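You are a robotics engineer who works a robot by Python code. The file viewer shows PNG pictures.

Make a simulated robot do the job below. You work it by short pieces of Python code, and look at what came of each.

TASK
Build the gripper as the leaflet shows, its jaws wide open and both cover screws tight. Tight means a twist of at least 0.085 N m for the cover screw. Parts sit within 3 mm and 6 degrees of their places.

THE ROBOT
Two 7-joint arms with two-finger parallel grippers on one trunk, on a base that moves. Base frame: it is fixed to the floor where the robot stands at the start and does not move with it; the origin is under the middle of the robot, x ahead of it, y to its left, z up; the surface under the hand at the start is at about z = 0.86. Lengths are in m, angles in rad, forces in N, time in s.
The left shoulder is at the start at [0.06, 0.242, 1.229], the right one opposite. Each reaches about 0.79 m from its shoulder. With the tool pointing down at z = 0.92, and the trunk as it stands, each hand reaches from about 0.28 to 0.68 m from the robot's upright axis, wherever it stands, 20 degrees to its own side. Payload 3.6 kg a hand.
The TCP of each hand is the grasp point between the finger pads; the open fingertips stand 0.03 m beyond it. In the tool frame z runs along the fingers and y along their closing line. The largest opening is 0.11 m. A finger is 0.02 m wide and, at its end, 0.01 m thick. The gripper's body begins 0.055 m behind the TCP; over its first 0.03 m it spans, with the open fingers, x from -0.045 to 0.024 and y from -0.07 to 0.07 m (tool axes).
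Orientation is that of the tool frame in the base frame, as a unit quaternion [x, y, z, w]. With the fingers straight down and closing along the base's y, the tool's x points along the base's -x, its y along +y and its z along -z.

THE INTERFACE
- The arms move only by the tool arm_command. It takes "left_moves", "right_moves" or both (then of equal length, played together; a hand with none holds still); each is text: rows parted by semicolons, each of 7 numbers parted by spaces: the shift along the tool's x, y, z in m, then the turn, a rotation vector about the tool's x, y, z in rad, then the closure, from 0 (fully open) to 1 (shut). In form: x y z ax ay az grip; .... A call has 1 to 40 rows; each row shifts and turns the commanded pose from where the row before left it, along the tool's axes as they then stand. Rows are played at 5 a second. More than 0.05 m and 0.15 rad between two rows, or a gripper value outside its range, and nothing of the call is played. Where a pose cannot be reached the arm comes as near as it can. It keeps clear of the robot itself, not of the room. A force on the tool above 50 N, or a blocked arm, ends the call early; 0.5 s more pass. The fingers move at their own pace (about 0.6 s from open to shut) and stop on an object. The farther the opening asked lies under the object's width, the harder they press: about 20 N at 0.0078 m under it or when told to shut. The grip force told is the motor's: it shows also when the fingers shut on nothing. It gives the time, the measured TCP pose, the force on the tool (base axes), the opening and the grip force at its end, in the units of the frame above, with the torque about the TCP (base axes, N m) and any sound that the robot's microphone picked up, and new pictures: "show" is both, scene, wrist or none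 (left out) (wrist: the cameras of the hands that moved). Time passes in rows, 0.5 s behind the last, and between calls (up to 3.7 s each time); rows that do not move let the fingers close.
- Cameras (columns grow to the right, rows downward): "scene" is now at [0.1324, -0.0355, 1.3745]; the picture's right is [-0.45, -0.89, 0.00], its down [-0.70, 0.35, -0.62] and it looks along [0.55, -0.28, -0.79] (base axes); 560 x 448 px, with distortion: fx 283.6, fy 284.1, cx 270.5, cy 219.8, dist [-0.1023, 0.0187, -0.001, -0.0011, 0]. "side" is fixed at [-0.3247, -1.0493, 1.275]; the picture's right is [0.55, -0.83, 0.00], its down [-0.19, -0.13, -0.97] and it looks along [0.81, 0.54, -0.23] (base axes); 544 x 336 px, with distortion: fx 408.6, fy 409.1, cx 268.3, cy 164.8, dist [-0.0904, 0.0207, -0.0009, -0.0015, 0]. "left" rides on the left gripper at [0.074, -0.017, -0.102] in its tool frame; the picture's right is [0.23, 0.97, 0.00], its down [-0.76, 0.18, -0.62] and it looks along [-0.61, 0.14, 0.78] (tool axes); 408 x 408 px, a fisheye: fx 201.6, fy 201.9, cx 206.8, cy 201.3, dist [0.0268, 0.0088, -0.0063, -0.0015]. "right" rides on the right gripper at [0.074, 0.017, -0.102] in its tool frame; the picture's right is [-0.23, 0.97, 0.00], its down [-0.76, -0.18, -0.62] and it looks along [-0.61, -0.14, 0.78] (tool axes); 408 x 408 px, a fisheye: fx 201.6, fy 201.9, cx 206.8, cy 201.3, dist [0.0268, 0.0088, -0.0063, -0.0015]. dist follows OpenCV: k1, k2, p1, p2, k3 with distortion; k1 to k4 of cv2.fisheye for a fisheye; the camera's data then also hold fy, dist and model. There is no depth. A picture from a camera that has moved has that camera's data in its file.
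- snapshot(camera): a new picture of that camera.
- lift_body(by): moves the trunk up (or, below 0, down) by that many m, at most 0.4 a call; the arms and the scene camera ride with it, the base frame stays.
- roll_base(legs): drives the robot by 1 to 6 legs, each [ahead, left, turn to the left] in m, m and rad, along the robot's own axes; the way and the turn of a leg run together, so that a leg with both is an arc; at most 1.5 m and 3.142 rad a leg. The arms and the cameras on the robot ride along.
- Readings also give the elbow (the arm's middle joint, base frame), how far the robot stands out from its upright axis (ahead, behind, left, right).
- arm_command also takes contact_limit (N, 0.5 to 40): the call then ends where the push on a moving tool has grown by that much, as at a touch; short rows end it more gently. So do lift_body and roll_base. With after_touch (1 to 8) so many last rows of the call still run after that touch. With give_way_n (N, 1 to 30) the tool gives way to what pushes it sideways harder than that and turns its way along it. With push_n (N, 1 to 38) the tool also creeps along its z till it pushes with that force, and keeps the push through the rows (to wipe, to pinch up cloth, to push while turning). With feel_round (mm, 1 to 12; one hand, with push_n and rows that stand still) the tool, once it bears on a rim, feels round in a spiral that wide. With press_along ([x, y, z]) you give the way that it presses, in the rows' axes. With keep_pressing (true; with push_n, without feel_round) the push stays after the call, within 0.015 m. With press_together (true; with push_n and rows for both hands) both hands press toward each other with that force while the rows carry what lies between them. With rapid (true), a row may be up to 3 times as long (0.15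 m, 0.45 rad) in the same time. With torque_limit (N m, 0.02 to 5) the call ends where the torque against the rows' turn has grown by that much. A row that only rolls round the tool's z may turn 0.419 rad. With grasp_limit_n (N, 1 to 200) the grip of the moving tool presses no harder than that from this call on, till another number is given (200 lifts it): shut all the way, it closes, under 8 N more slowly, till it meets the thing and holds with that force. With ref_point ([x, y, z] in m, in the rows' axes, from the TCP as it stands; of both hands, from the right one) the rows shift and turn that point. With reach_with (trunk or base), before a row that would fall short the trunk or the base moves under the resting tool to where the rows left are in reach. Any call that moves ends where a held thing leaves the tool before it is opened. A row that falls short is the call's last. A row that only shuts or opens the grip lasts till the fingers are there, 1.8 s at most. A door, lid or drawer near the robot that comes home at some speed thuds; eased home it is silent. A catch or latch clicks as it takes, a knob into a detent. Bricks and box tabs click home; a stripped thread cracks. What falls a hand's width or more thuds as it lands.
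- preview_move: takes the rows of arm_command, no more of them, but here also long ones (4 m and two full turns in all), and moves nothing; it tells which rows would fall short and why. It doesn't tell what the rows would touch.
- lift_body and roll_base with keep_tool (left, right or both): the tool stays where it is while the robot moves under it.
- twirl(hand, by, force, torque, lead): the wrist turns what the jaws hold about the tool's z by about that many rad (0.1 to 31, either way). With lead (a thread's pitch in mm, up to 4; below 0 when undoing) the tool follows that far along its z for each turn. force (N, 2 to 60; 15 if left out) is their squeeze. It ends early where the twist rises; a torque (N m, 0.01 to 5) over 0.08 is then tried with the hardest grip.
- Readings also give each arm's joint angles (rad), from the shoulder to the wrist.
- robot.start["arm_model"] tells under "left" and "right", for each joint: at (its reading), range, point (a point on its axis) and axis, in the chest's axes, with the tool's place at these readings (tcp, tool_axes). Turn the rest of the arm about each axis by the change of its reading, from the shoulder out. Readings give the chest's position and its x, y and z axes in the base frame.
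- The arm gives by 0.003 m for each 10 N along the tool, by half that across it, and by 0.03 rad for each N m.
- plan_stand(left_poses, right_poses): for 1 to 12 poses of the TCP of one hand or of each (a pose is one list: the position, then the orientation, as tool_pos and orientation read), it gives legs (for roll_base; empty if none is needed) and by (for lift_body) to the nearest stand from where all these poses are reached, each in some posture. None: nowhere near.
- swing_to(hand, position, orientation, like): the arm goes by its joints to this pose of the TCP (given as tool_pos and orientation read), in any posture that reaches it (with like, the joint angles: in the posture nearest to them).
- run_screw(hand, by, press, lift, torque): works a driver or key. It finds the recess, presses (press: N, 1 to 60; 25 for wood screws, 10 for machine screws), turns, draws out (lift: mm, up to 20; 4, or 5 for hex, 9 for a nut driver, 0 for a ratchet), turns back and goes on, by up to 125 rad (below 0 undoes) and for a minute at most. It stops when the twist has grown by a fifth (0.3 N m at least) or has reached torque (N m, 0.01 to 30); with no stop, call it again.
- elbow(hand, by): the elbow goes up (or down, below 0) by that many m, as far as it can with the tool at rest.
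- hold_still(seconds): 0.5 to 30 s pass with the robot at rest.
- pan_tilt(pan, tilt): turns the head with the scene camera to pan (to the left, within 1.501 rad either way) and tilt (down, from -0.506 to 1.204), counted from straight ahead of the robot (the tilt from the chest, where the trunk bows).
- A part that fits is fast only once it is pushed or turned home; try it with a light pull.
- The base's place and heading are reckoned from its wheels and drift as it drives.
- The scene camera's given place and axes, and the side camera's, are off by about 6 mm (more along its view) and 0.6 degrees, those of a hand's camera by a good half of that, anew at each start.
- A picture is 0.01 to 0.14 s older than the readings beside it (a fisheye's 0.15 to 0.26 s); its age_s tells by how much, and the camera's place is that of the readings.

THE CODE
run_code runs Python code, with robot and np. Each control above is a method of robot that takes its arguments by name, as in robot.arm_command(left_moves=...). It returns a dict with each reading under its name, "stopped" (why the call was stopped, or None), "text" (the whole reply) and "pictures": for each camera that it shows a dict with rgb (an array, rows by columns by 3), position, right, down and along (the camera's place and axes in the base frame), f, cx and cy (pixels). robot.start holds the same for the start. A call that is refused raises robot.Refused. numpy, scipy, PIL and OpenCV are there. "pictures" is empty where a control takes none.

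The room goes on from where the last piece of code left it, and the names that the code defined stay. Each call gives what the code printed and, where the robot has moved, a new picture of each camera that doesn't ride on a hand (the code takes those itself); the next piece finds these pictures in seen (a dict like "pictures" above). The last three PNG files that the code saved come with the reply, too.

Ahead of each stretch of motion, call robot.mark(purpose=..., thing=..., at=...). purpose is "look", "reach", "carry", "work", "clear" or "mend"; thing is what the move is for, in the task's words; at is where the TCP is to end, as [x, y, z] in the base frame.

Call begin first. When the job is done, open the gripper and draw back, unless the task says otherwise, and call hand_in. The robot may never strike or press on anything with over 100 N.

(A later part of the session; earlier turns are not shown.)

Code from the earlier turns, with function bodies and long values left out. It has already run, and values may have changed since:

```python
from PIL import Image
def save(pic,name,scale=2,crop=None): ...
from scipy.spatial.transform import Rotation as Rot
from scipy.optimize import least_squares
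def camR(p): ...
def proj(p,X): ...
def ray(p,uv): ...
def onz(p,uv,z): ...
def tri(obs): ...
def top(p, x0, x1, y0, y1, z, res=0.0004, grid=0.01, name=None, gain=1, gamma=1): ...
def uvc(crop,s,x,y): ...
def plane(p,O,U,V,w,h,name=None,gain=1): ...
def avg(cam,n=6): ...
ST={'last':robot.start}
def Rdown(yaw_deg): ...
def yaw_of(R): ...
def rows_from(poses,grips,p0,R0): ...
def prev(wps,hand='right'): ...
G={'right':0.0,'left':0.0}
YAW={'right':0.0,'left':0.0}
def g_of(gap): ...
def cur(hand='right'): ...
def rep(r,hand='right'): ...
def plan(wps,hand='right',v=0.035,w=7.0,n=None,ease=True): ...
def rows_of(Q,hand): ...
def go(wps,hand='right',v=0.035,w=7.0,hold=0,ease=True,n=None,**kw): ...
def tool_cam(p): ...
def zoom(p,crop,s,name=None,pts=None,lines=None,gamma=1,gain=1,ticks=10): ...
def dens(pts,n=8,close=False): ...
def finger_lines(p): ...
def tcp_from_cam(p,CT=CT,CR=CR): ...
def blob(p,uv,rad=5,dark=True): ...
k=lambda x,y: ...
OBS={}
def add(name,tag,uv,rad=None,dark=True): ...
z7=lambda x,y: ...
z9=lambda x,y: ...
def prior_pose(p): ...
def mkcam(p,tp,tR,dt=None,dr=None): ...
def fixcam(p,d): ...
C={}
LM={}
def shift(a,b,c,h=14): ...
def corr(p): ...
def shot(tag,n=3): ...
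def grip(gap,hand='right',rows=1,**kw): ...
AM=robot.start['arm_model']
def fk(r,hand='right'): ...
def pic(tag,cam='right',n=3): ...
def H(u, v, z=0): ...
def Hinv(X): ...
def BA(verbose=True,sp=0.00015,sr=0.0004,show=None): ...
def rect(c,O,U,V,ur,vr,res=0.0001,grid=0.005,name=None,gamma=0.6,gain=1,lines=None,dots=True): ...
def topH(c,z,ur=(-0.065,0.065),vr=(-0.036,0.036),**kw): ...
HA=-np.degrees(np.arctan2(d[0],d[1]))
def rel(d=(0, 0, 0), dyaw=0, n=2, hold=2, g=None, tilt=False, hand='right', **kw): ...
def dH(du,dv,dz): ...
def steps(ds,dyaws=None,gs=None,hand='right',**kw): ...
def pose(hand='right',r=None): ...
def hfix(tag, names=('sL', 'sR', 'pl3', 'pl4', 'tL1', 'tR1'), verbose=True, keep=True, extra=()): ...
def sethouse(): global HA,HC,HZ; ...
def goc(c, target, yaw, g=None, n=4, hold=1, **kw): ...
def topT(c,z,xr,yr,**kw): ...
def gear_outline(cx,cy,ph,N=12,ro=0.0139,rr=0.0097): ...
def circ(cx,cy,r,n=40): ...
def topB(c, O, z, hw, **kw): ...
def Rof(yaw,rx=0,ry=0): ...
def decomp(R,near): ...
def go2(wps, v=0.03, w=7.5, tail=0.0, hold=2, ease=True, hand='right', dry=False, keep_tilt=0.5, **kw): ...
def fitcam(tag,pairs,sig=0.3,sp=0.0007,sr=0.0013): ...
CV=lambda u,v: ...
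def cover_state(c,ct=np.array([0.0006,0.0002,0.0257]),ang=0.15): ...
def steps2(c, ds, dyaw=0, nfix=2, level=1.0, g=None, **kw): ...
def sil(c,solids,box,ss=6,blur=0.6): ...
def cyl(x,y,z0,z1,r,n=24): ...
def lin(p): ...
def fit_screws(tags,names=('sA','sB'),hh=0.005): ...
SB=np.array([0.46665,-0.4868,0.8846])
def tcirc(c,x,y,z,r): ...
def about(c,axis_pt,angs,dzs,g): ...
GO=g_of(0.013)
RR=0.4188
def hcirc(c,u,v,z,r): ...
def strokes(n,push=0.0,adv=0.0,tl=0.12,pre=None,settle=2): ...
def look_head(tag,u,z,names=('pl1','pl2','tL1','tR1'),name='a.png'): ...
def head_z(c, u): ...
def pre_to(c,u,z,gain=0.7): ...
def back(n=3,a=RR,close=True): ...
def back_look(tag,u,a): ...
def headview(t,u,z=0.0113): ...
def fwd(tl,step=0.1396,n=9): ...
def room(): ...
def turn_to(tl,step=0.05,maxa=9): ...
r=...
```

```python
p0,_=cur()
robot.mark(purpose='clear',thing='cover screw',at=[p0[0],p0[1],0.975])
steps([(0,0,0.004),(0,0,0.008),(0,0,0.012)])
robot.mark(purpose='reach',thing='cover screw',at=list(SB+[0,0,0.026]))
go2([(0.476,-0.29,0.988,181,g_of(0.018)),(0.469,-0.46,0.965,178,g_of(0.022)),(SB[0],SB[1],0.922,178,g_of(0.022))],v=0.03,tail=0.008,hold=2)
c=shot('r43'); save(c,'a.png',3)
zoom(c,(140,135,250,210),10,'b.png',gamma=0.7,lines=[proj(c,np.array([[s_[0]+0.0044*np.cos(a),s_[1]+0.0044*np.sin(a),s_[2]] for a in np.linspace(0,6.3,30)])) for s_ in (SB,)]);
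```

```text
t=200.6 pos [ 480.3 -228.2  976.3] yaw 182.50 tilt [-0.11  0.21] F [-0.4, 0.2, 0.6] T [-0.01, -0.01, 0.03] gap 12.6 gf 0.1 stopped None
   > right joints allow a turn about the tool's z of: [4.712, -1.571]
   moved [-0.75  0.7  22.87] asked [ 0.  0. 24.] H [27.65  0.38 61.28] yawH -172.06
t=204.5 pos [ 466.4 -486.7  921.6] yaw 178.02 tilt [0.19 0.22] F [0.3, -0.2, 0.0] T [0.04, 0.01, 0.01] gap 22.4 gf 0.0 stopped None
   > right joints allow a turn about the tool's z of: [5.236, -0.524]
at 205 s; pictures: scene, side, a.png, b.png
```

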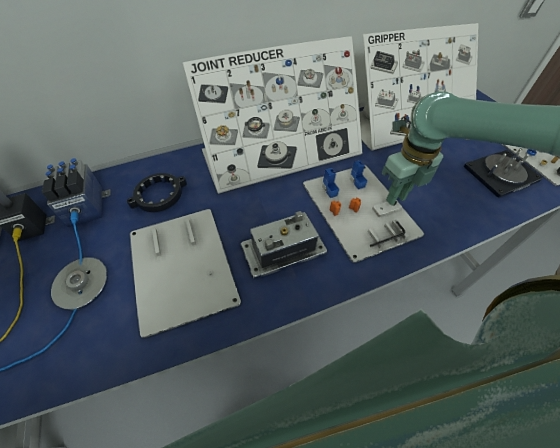

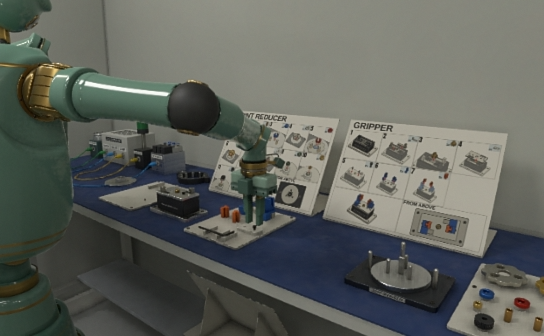

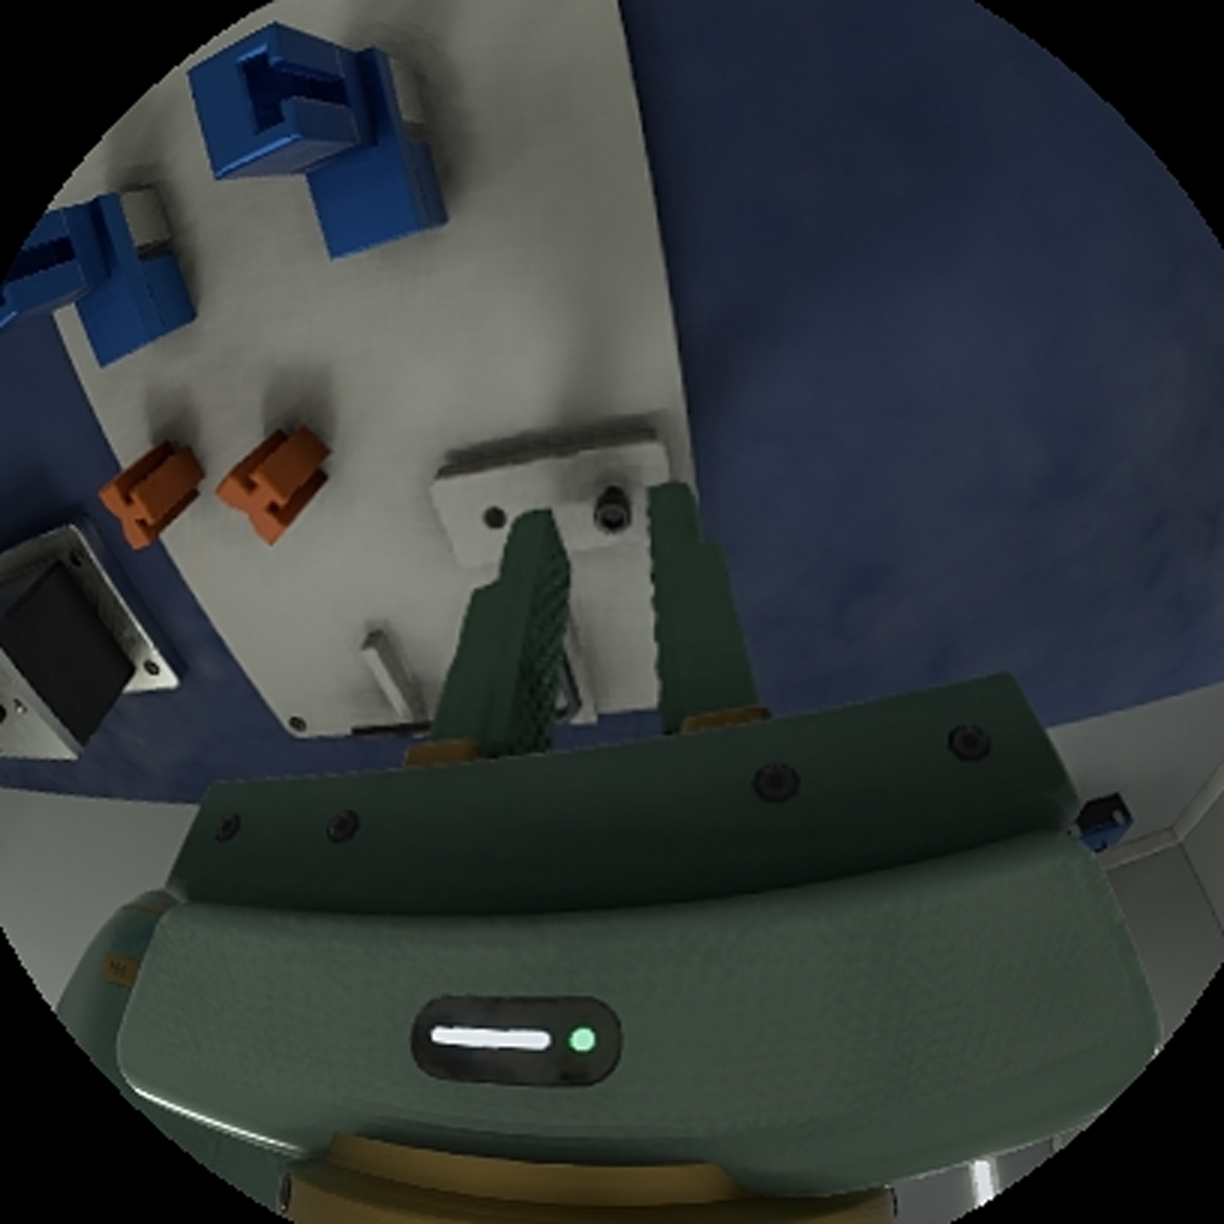

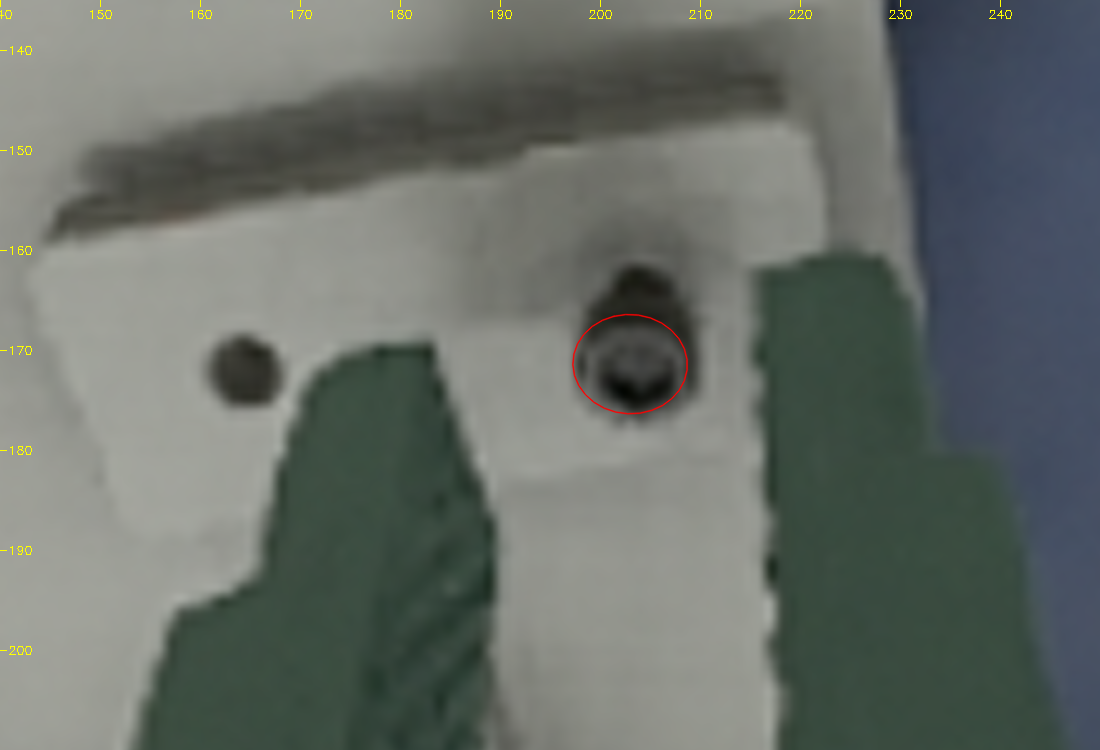

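```python
c=fitcam('r43',[(SB,np.array([203.6,171.7])),(LM['tR1'],blob(C['r43'],k(297,723),4)),(LM['pl1'],blob(C['r43'],k(151,667),3.8))])
d=SB+[0,0,0.026]-c['tp']; print(d*1000)
steps2(c,[d*0.4,d*0.35,d*0.25,d*0],level=0.7,g=g_of(0.018))
grip(0,rows=1)
tg=H(-0.028,0.0003,0.0545)
robot.mark(purpose='carry',thing='cover screw',at=list(H(-0.028,0,0.042)))
steps([(0,0,0.002),(0,0,0.004),(0,0,0.006),(0,0,0.009)])
go2([(0.469,-0.46,0.965,179),(0.478,-0.30,0.992,182),(tg[0],tg[1]-0.01,0.99,182.5),(*tg,182.5)],v=0.03,tail=0.008,hold=2)
c=shot('r44'); save(c,'b.png',3)
zoom(c,(185,150,220,195),20,'a.png',gamma=0.6,lines=[tcirc(c,0,0,0.0258,0.0045),tcirc(c,0,0,0.0308,0.0045),tcirc(c,0,0,0.0443,0.0025)],ticks=5);
```

```text
r43 fix [ 0.29  0.39 -0.14] [-0.01 -0.   -0.01] res [[-0.1, 0.0], [0.0, 0.0], [-0.0, -0.1]]
[ -0.04292855  -0.52106282 -10.8544518 ]
t=205.4 pos [ 467.  -488.   909.9] yaw 177.99 tilt [-0.57  0.02] F [0.7, 0.0, -0.4] T [0.01, 0.03, -0.01] gap 18.2 gf 0.0 stopped None
   > right joints allow a turn about the tool's z of: [5.411, -0.524]
   H [287.55  11.78  -5.13] yawH 183.43
t=206.0 pos [ 467.7 -488.   911.3] yaw 178.05 tilt [-0.02 -0.16] F [-0.2, -0.3, -0.7] T [-0.02, 0.02, 0.0] gap 8.6 gf 19.8 stopped None
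   > right joints allow a turn about the tool's z of: [5.411, -0.524]
t=207.3 pos [ 466.  -487.5  931.7] yaw 177.99 tilt [-0.06 -0.18] F [0.2, 0.1, -0.4] T [0.04, 0.01, 0.0] gap 8.6 gf 20.4 stopped None
   > right joints allow a turn about the tool's z of: [5.236, -0.524]
   moved [-1.75  0.48 20.4 ] asked [ 0.  0. 21.] H [287.12  10.66  16.65] yawH 183.43
t=211.5 pos [ 486.2 -173.   970.1] yaw 182.86 tilt [-0.12  0.  ] F [-0.5, -0.7, -0.6] T [-0.01, 0.02, 0.01] gap 8.6 gf 19.8 stopped None
   > right joints allow a turn about the tool's z of: [4.538, -1.745]
at 212 s; pictures: scene, side, b.png, a.png
```

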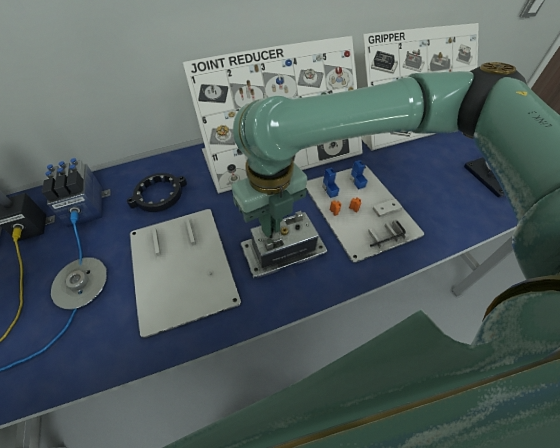

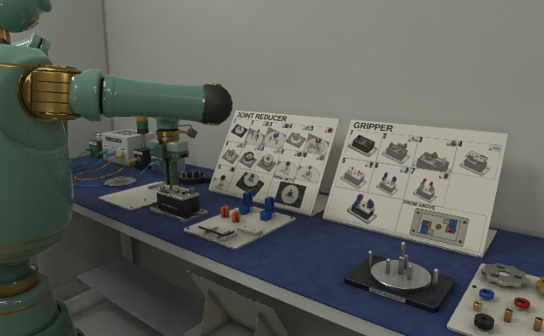

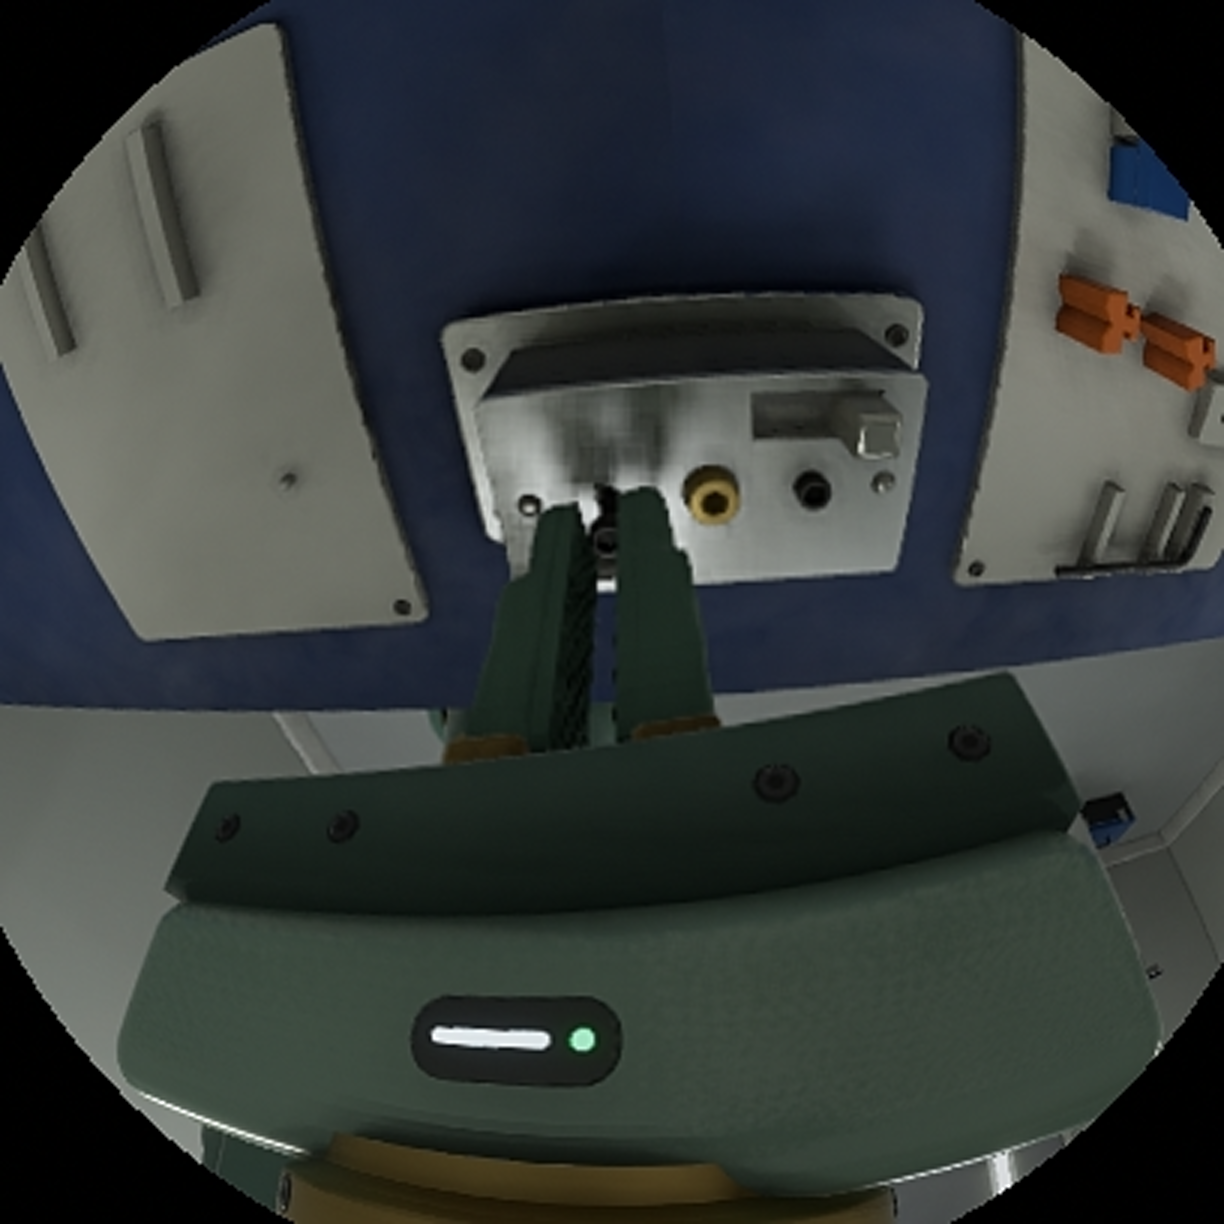

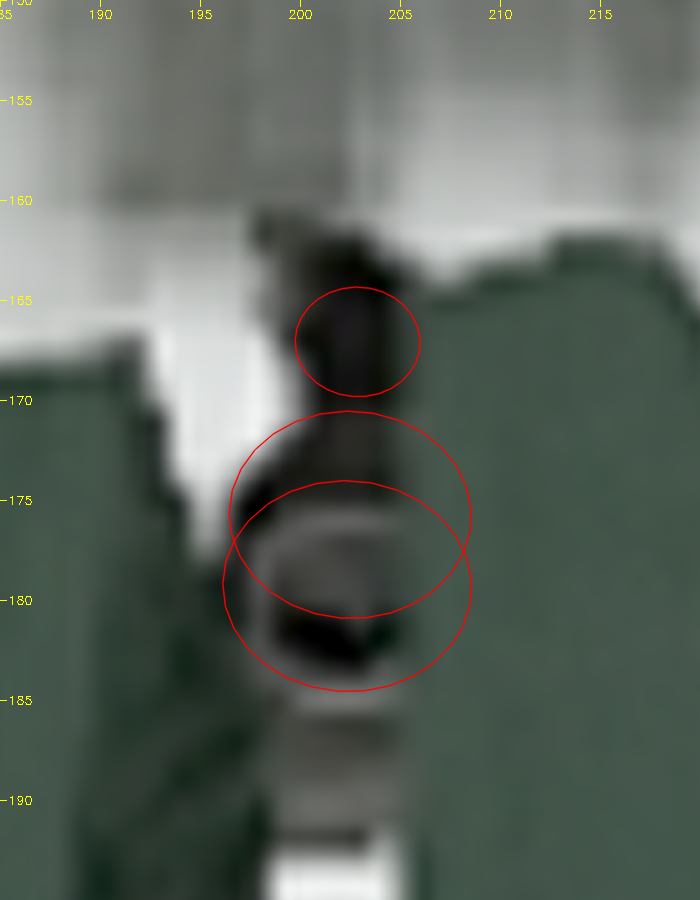

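```python
for a in [('pl4','r44',k(472,360),5.8),('pl2','r44',k(897,335),5.2),('tL1','r44',k(402,607),4.2),('tR1','r44',k(976,568),3.8)]:
    print(a[:2],np.round(np.array(a[2]),1),np.round(add(*a),2))
c=fitcam('r44',[(LM[n],OBS[n]['r44']) for n in ('pl4','pl2','tL1','tR1')]+[(H(-0.0497,0,0.006),blob(C['r44'],k(529,505),5.5))][:0])
tip=Hinv(c['tp']+c['tR'].apply([-0.0009,0,0.044]))*1000; print(tip,yaw_of(c['tR'])-HA)
topH(c,0.006,name='a.png',gamma=0.7,lines=[circ(u,0,0.0033) for u in (-0.0497,-0.0279,0.0279,0.0497)]);
du,dv=-28.0-tip[0],0.15-tip[1]
r=steps2(c,[dH(du*0.45,dv*0.45,-0.6)]*2+[dH(0,0,-1.0)]*17,dyaw=-0.3,level=0.5,contact_limit=3)
```

```text
('pl4', 'r44') [157.  119.7] [157.35 119.59]
('pl2', 'r44') [298.7 111.3] [298.24 111.32]
('tL1', 'r44') [133.7 202. ] [133.68 202.03]
('tR1', 'r44') [325. 189.] [324.89 189.19]
r44 fix [-0.01 -0.4  -0.13] [-0.    0.01  0.03] res [[0.1, 0.0], [-0.1, -0.2], [0.1, 0.1], [0.1, 0.1]]
[-2.73651499e+01  4.04684870e-03  1.09665150e+01] -171.67018549811684
t=214.6 pos [ 486.  -171.7  959.3] yaw 182.31 tilt [-0.23 -0.08] F [-0.7, -0.5, -0.4] T [-0.12, -0.01, 0.0] gap 8.6 gf 20.2 stopped stopped in row 13 (right hand): the force on the tool changed by as much as was asked; the commanded pose now lies on the row's line, as far along as the tool got
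   > right joints allow a turn about the tool's z of: [4.538, -1.745]
   > stopped in row 13 (right hand): the force on the tool changed by as much as was asked; the commanded pose now lies on the row's line, as far along as the tool got
   H [-29.17   0.65  44.31] yawH -172.25
at 215 s; pictures: scene, side, a.png
```

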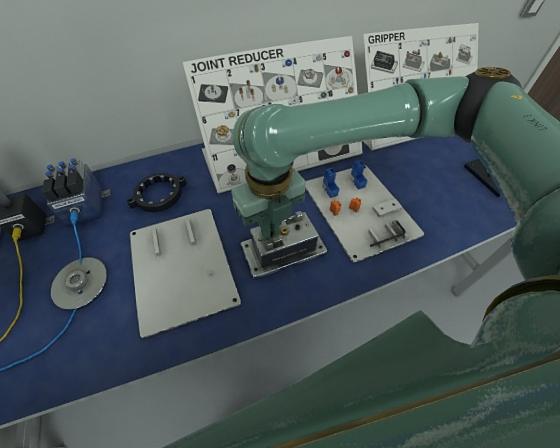

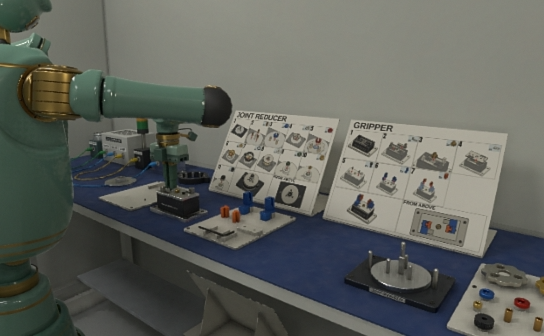

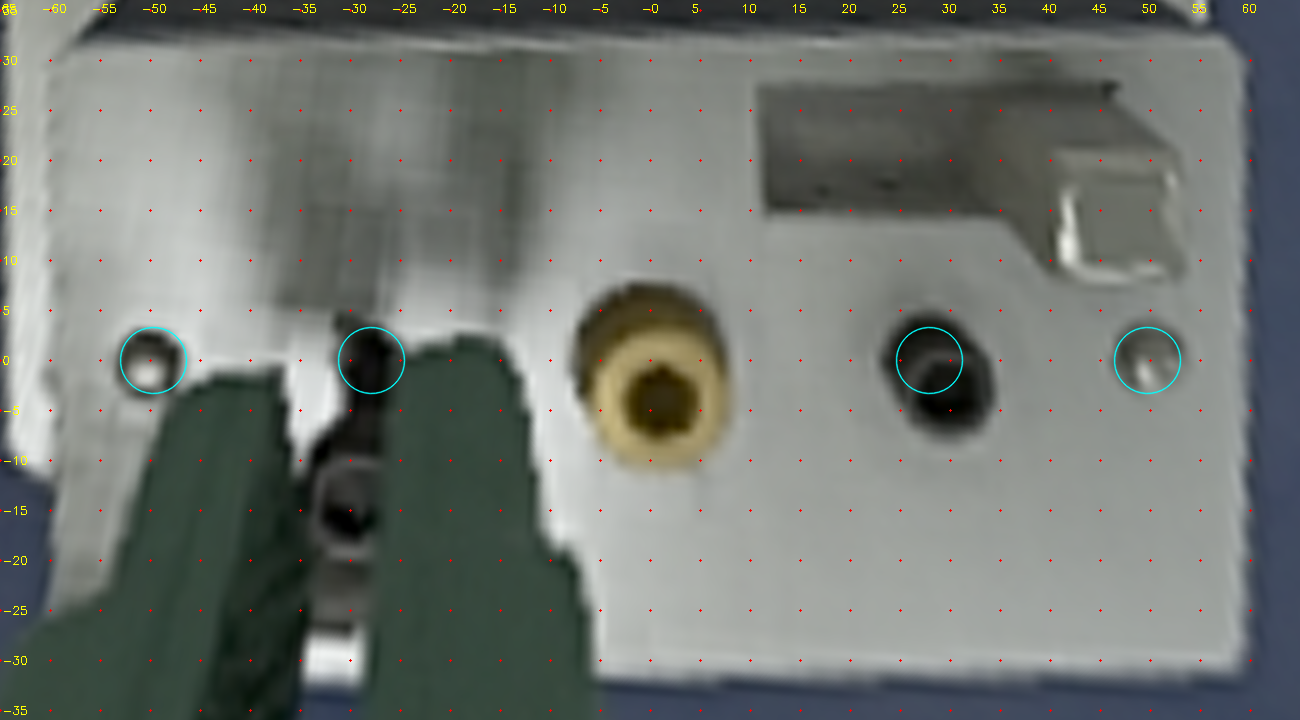

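```python
r=steps([dH(0.4,0,0)]*2+[dH(0,0,-0.8)]*7,contact_limit=3)
```

```text
t=216.5 pos [ 486.2 -173.9  957.6] yaw 182.31 tilt [-0.23 -0.05] F [-1.3, -1.1, 0.7] T [0.01, 0.04, 0.02] gap 8.6 gf 20.1 stopped stopped in row 7 (right hand): the force on the tool changed by as much as was asked; the commanded pose now lies on the row's line, as far along as the tool got
   > right joints allow a turn about the tool's z of: [4.538, -1.745]
   > stopped in row 7 (right hand): the force on the tool changed by as much as was asked; the commanded pose now lies on the row's line, as far along as the tool got
   moved [ 0.21 -2.24 -1.71] asked [-0.08 -0.8  -5.6 ] H [-26.96   1.08  42.6 ] yawH -172.25
at 216 s; pictures: scene, side
```

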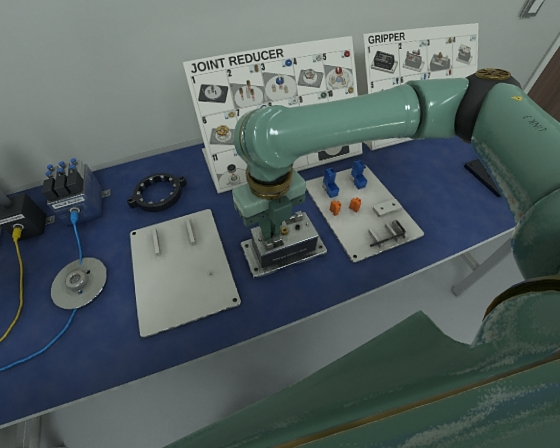

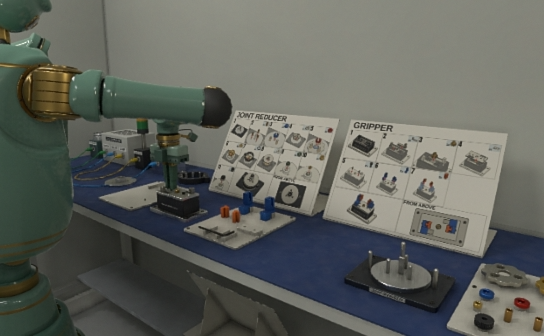

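```python
LN=('pl4','pl2','tL1','tR1')
c=shot('r45'); c=hfix('r45',LN,keep=False)
print('tip',np.round(Hinv(c['tp']+c['tR'].apply([-0.0009,0,0.044]))*1000,2))
zoom(c,(185,150,220,195),20,'a.png',gamma=0.6,lines=[tcirc(c,-0.0009,0,0.0258,0.0045)],ticks=5);
```

```text
r45 fix [ 0.16  0.87 -0.14] [0.03 0.   0.02] TCP H [-27.84   1.16  42.46] yawH -172.23 [('pl4', [0.1, 0.1]), ('pl2', [-0.3, -0.2]), ('tL1', [-0.1, 0.1]), ('tR1', [0.0, -0.0])]
tip [-27.69   0.09  -1.54]
at 216 s; pictures: a.png
```

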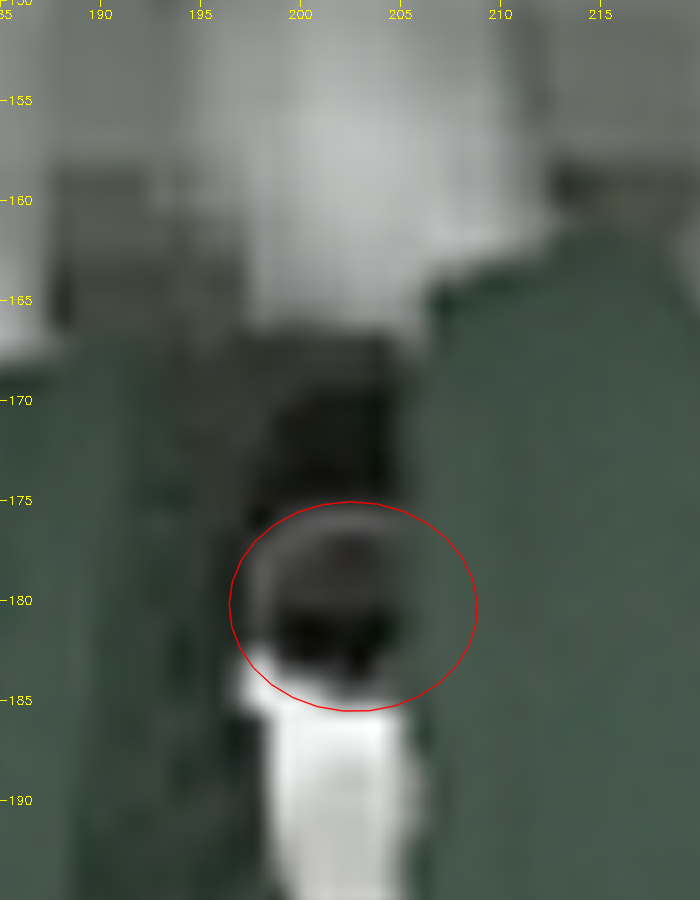

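```python
c=C['r45']; robot.mark(purpose='work',thing='cover screw',at=list(H(-0.028,0,0.041)))
ax=c['tp']+c['tR'].apply([-0.0009,0,0])
ps=about(c,ax,[0]+list(-8*np.arange(1,10)),[-0.0008]+list(-0.0008-0.00005*np.arange(1,10)),1)
r=robot.arm_command(right_moves=rows_from(ps,[1]*len(ps),c['tp'],c['tR']),torque_limit=0.15); YAW['right']=110.5; rep(r)
if not r['stopped']:
    txt='0 0 0 0 0 0 %.4f; -0.0009 0 -0.0003 0 0 0 %.4f; '%(GO,GO)+'; '.join(['0 0 0 0 0 %.4f %.4f'%(-RR,GO)]*3)+'; 0 0 0 0 0 0 %.4f'%GO*4
    r=robot.arm_command(right_moves=txt); G['right']=GO; YAW['right']=182.5; rep(r)
    c=look_head('r46',-0.028,0.0161,LN); print('head',head_z(c,-0.028)*1000)
```

```text
t=218.8 pos [ 485.3 -174.1  957.1] yaw 110.16 tilt [-0.17  0.47] F [-2.3, -0.4, 4.3] T [0.0, 0.11, 0.04] gap 8.6 gf 20.0 stopped None
   > right joints allow a turn about the tool's z of: [3.316, -2.967]
t=221.3 pos [ 486.  -173.6  955.3] yaw 182.33 tilt [0.11 0.57] F [0.2, 0.2, 0.5] T [-0.02, 0.02, 0.0] gap 12.6 gf 0.1 stopped None
   > right joints allow a turn about the tool's z of: [4.538, -1.745]
r46 fix [-0.41 -0.14  0.45] [0.   0.02 0.04] TCP H [-27.07   0.45  40.76] yawH -172.19 [('pl4', [0.0, 0.2]), ('pl2', [-0.1, -0.2]), ('tL1', [0.1, 0.2]), ('tR1', [0.2, 0.1])]
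head 14.904547900209774
at 221 s; pictures: scene, side, a.png
```

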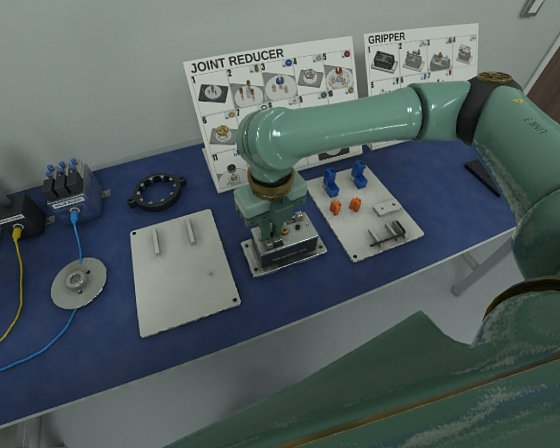

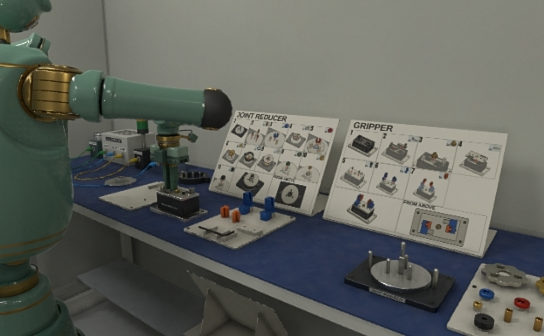

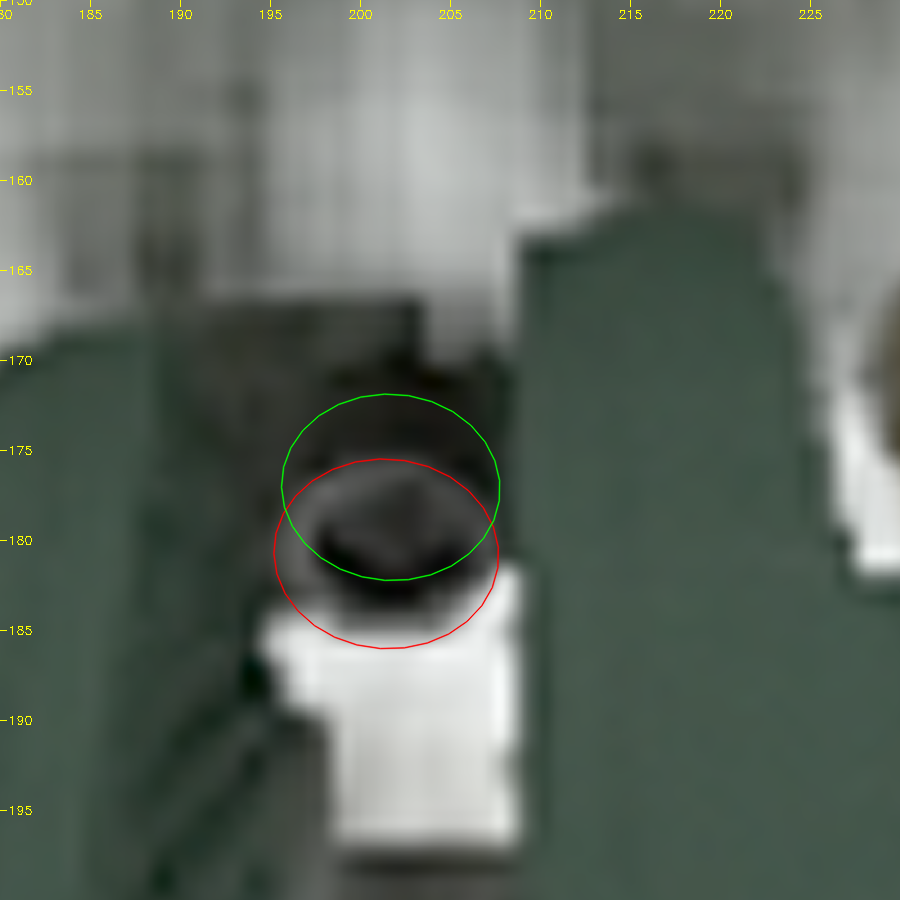

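```python
r=strokes(3,push=0.0007,adv=0.00015,pre=pre_to(C['r46'],-0.028,0.0408,gain=0.5),settle=4)
c=look_head('r47',-0.028,0.0161,LN); print('head',head_z(c,-0.028)*1000)
```

```text
t=230.0 pos [ 485.  -173.1  956.4] yaw 182.21 tilt [-0.05  0.21] F [-0.2, -0.1, -0.8] T [-0.01, -0.02, 0.02] gap 12.8 gf 0.0 stopped None
   > right joints allow a turn about the tool's z of: [4.712, -1.745]
r47 fix [-0.04  0.1  -1.24] [ 0.02 -0.    0.04] TCP H [-27.74  -0.22  40.13] yawH -172.31 [('pl4', [0.2, 0.1]), ('pl2', [-0.3, -0.3]), ('tL1', [0.3, 0.1]), ('tR1', [-0.1, -0.1])]
head 15.328111418087857
at 230 s; pictures: scene, side, a.png
```

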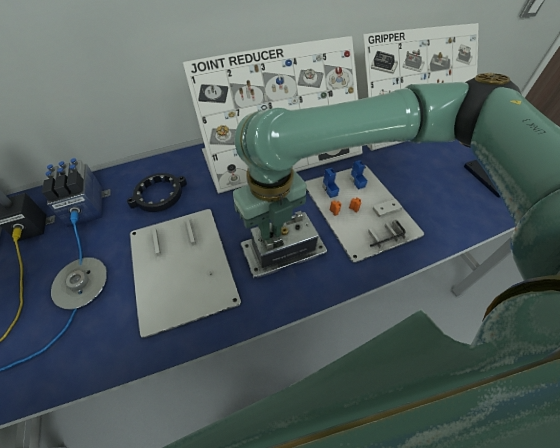

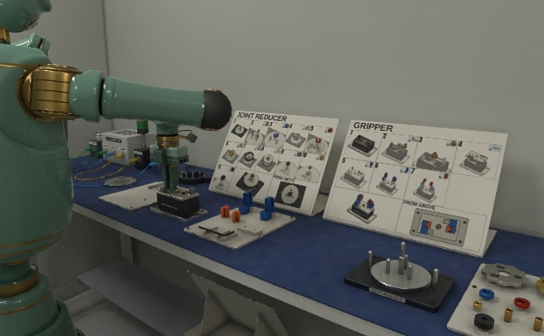

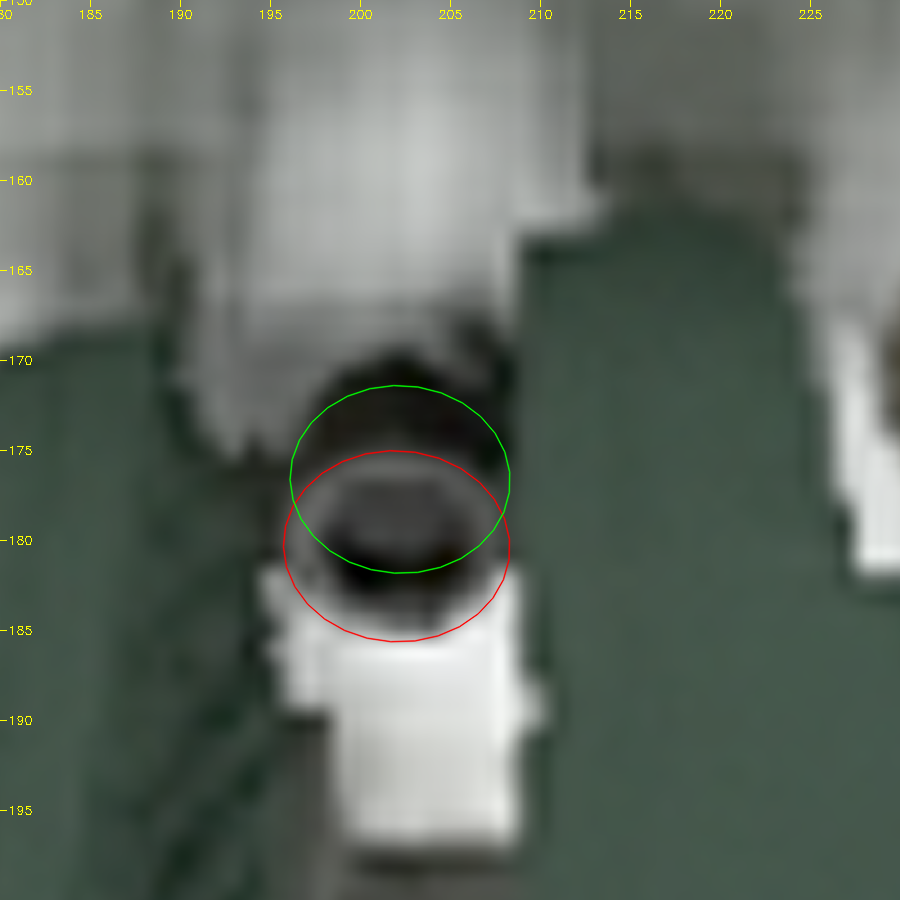

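```python
r=strokes(4,pre=pre_to(C['r47'],-0.028,0.0398,gain=0.3),settle=4)
c=look_head('r48',-0.028,0.0161,LN); print('head',head_z(c,-0.028)*1000)
```

```text
t=240.3 pos [ 485.7 -172.8  955.3] yaw 182.30 tilt [-0.18  0.24] F [1.3, -0.9, 0.3] T [-0.01, 0.04, -0.05] gap 12.8 gf 0.0 stopped None
   > right joints allow a turn about the tool's z of: [4.712, -1.745]
r48 fix [-0.25  0.42 -0.01] [0.01 0.01 0.01] TCP H [-28.41   0.22  40.25] yawH -172.24 [('pl4', [0.1, 0.2]), ('pl2', [-0.2, -0.2]), ('tL1', [-0.0, 0.1]), ('tR1', [0.0, 0.1])]
head 14.260802797400014
at 240 s; pictures: scene, side, a.png
```

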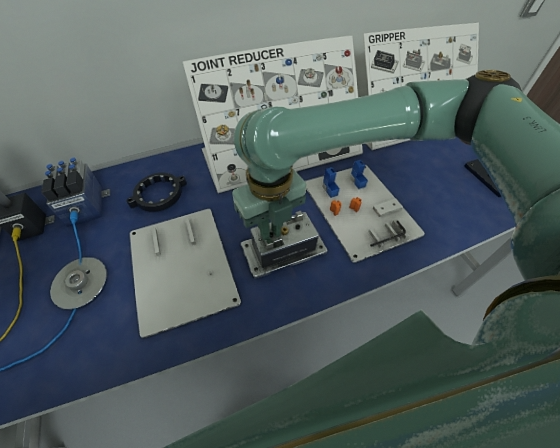

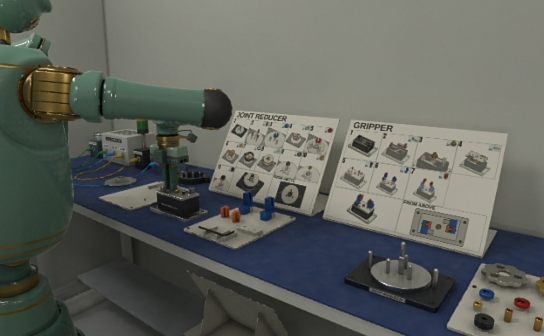

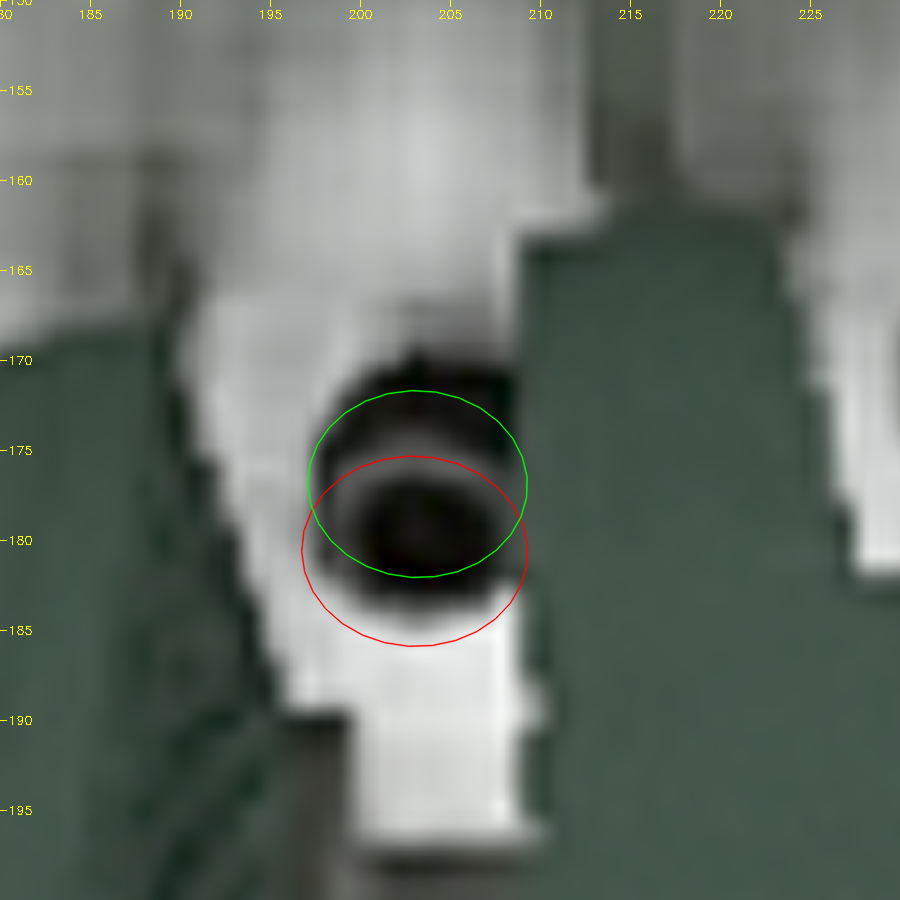

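```python
ims=[top(C[t],0.375,0.44,-0.475,-0.35,0.878,res=0.00017,grid=0.01,gamma=0.8) for t in ['r2','r31','r1','sc3']]
Image.fromarray(np.vstack([np.hstack(ims[:2]),np.hstack(ims[2:])])).save('a.png')
zoom(C['r31'],(305,150,395,205),14,'b.png',gamma=0.7);
zoom(C['r33'],(290,0,345,45),16,'c.png',gamma=0.7);
```

```text
at 240 s; pictures: a.png, b.png, c.png
```

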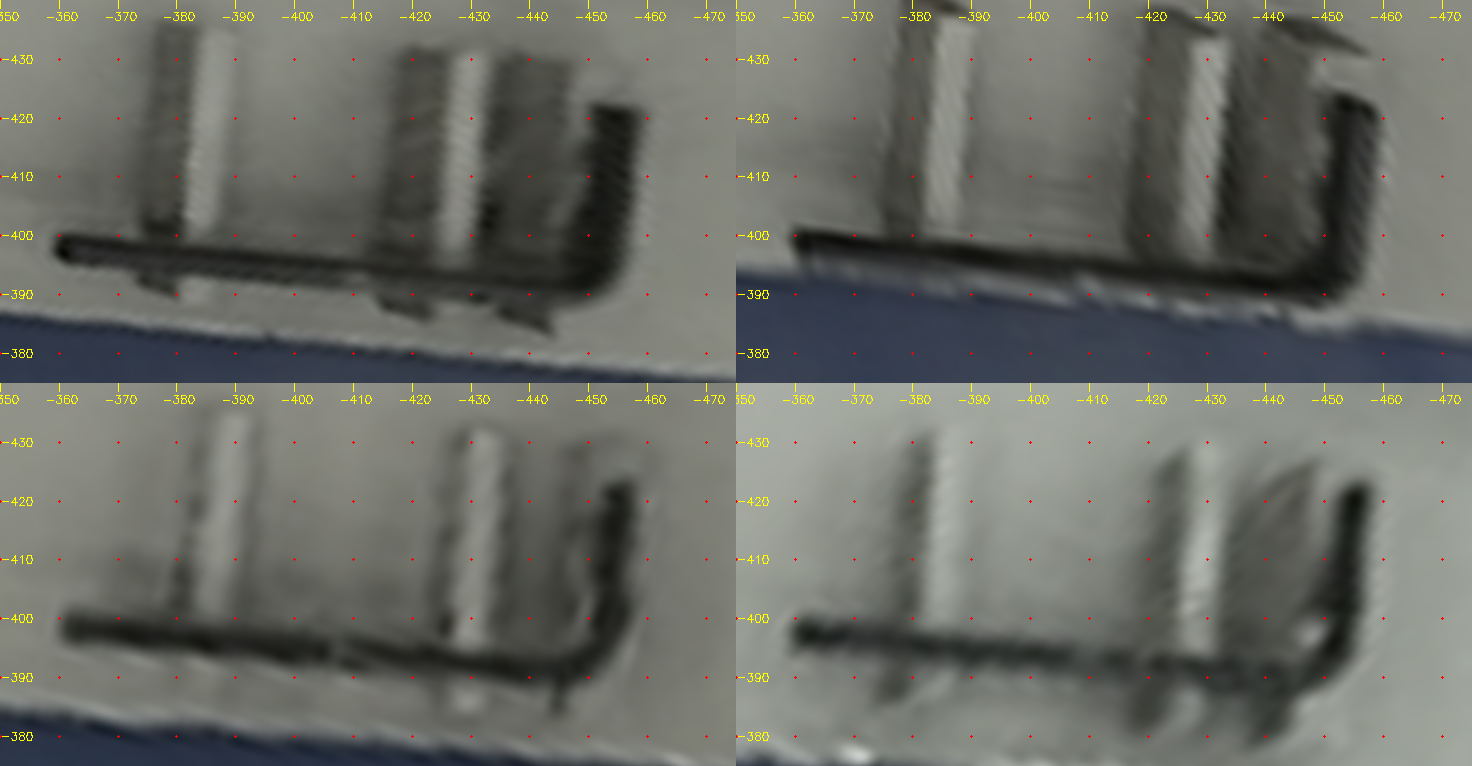

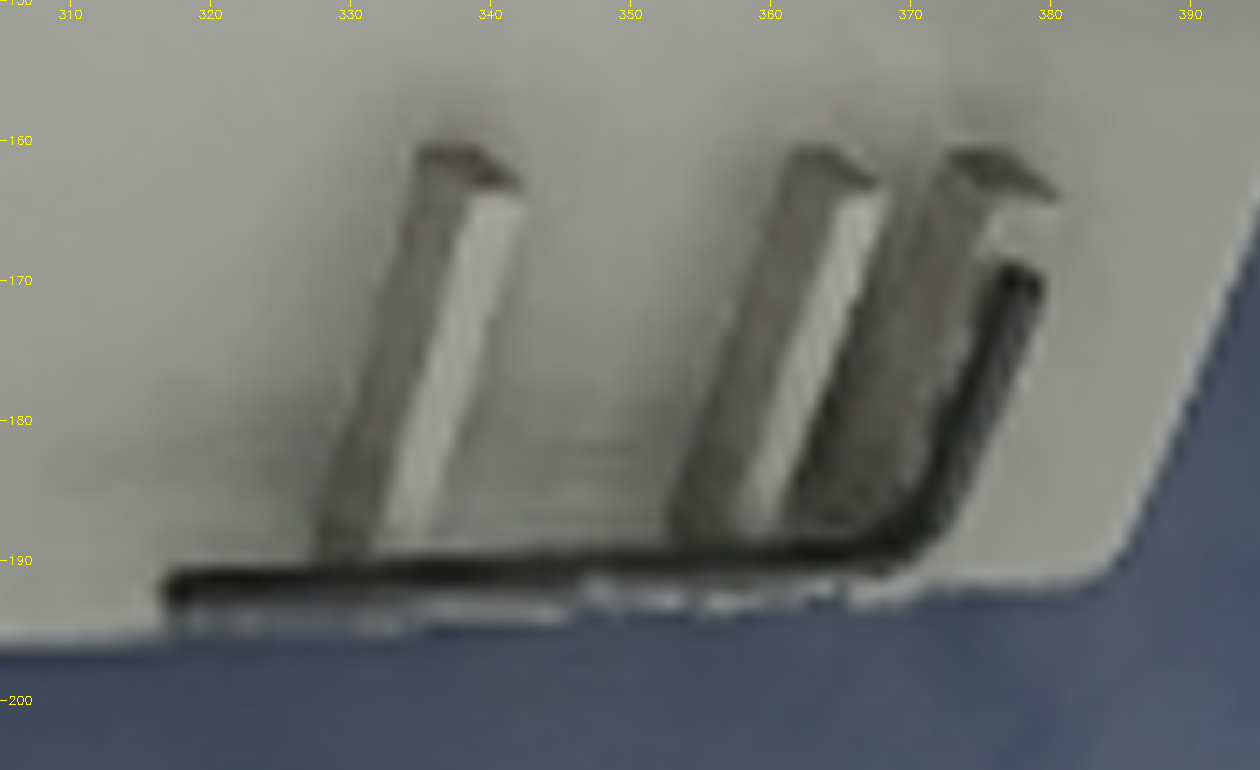

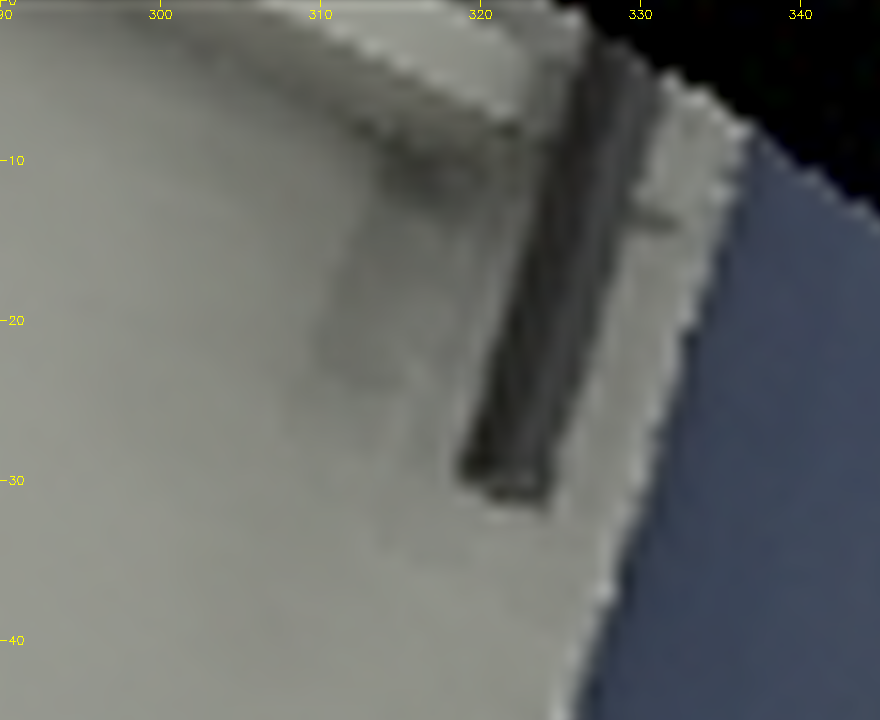

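```python
r=ST['last']; print(r['left_tool_pos'],r['left_orientation'],r['left_joint angles'])
def prevR(hand,poses):
    p0,R0=pose(hand); return robot.preview_move(**{hand+'_moves':rows_from(poses,[0]*len(poses),p0,R0)})['text']
for yw in (-35,-120):
    ps=[(np.array([0.45,0.0,1.12]),Rdown(yw/2)),(np.array([*H(-0.028,0)[:2],1.03]),Rdown(yw)),(np.array([*H(0.028,0)[:2],1.025]),Rdown(yw))]
    print(yw,prevR('left',ps))
print(robot.plan_stand(left_poses=[[*H(0.028,0)[:2],1.025,*Rdown(y).as_quat()] for y in (-35,-120,-200)])['text'])
# wrist distance figures
def ik(hand,p,R,q0,chest=None):
    m=AM[hand]; chest=chest or ST['last']; A=np.array(chest['chest axes']).T; cp=np.array(chest['chest position']); lim=np.array(m['range'])
    def f(q):
        Rr=Rot.identity(); t=np.zeros(3); el=None
        for i in range(7):
            a=np.array(m['axis'][i]);a/=np.linalg.norm(a); pt=np.array(m['point'][i]); Ri=Rot.from_rotvec(a*(q[i]-m['at'][i]))
            if i==3: el=cp+A@(Rr.apply(pt)+t)
            t=t+Rr.apply(pt-Ri.apply(pt)); Rr=Rr*Ri
        return cp+A@(Rr.apply(m['tcp'])+t), Rot.from_matrix(A@Rr.as_matrix()@np.array(m['tool_axes']).T),el
    def res(q):
        pp,RR_,_=f(q); return np.r_[(pp-p)*100,(RR_*R.inv()).as_rotvec()*20,(q-q0)*0.02]
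    s=least_squares(res,np.clip(q0,lim[:,0]+.01,lim[:,1]-.01),bounds=(lim[:,0],lim[:,1])); pp,RR_,el=f(s.x)
    return s.x,np.linalg.norm(pp-p),(RR_*R.inv()).magnitude(),el
for dy in (0,0.06,0.12):
    q,e,er,el=ik('left',np.array([*H(0.028,0)[:2],1.025])+[0,dy,0],Rdown(-35),np.array(r['left_joint angles'])); print(dy,np.round(q,2),round(e,4),round(er,3),np.round(el,2))
```

```text
[0.3764, 0.2992, 1.1605] [0.001, 1.0, 0.0, 0.001] [2.327, 1.323, -1.763, 2.391, 2.761, -2.18, 1.855]
-35 left hand would fall short: row 2, 3 (row 2: the arm would meet the other arm; short by 0.113 m and 0.175 rad; no clear posture reaches the last pose from here; it does with the base -0.071 m ahead and -0.071 to the left and the trunk moved by -0.15; with reach_with the robot looks for a place from which the rows are in reach)
-120 left hand would fall short: row 2, 3 (row 2: the arm would meet the other arm; short by 0.103 m and 0.541 rad; no clear posture reaches the last pose from here; it does with the base -0.071 m ahead and -0.071 to the left and the trunk moved by -0.15; with reach_with the robot looks for a place from which the rows are in reach)
legs: [[0.075, -0.15, 0.0]]
by: 0.0
0 [ 1.64 -0.4  -1.57  1.06  2.07 -1.77  1.4 ] 0.0209 0.099 [0.41 0.09 1.22]
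0.06 [ 1.75 -0.33 -1.7   1.14  2.24 -1.76  1.4 ] 0.0 0.0 [0.42 0.11 1.24]
0.12 [ 1.73 -0.12 -1.67  1.43  2.19 -1.78  1.48] 0.0 0.0 [0.44 0.18 1.24]
at 240 s; pictures: scene, side
```

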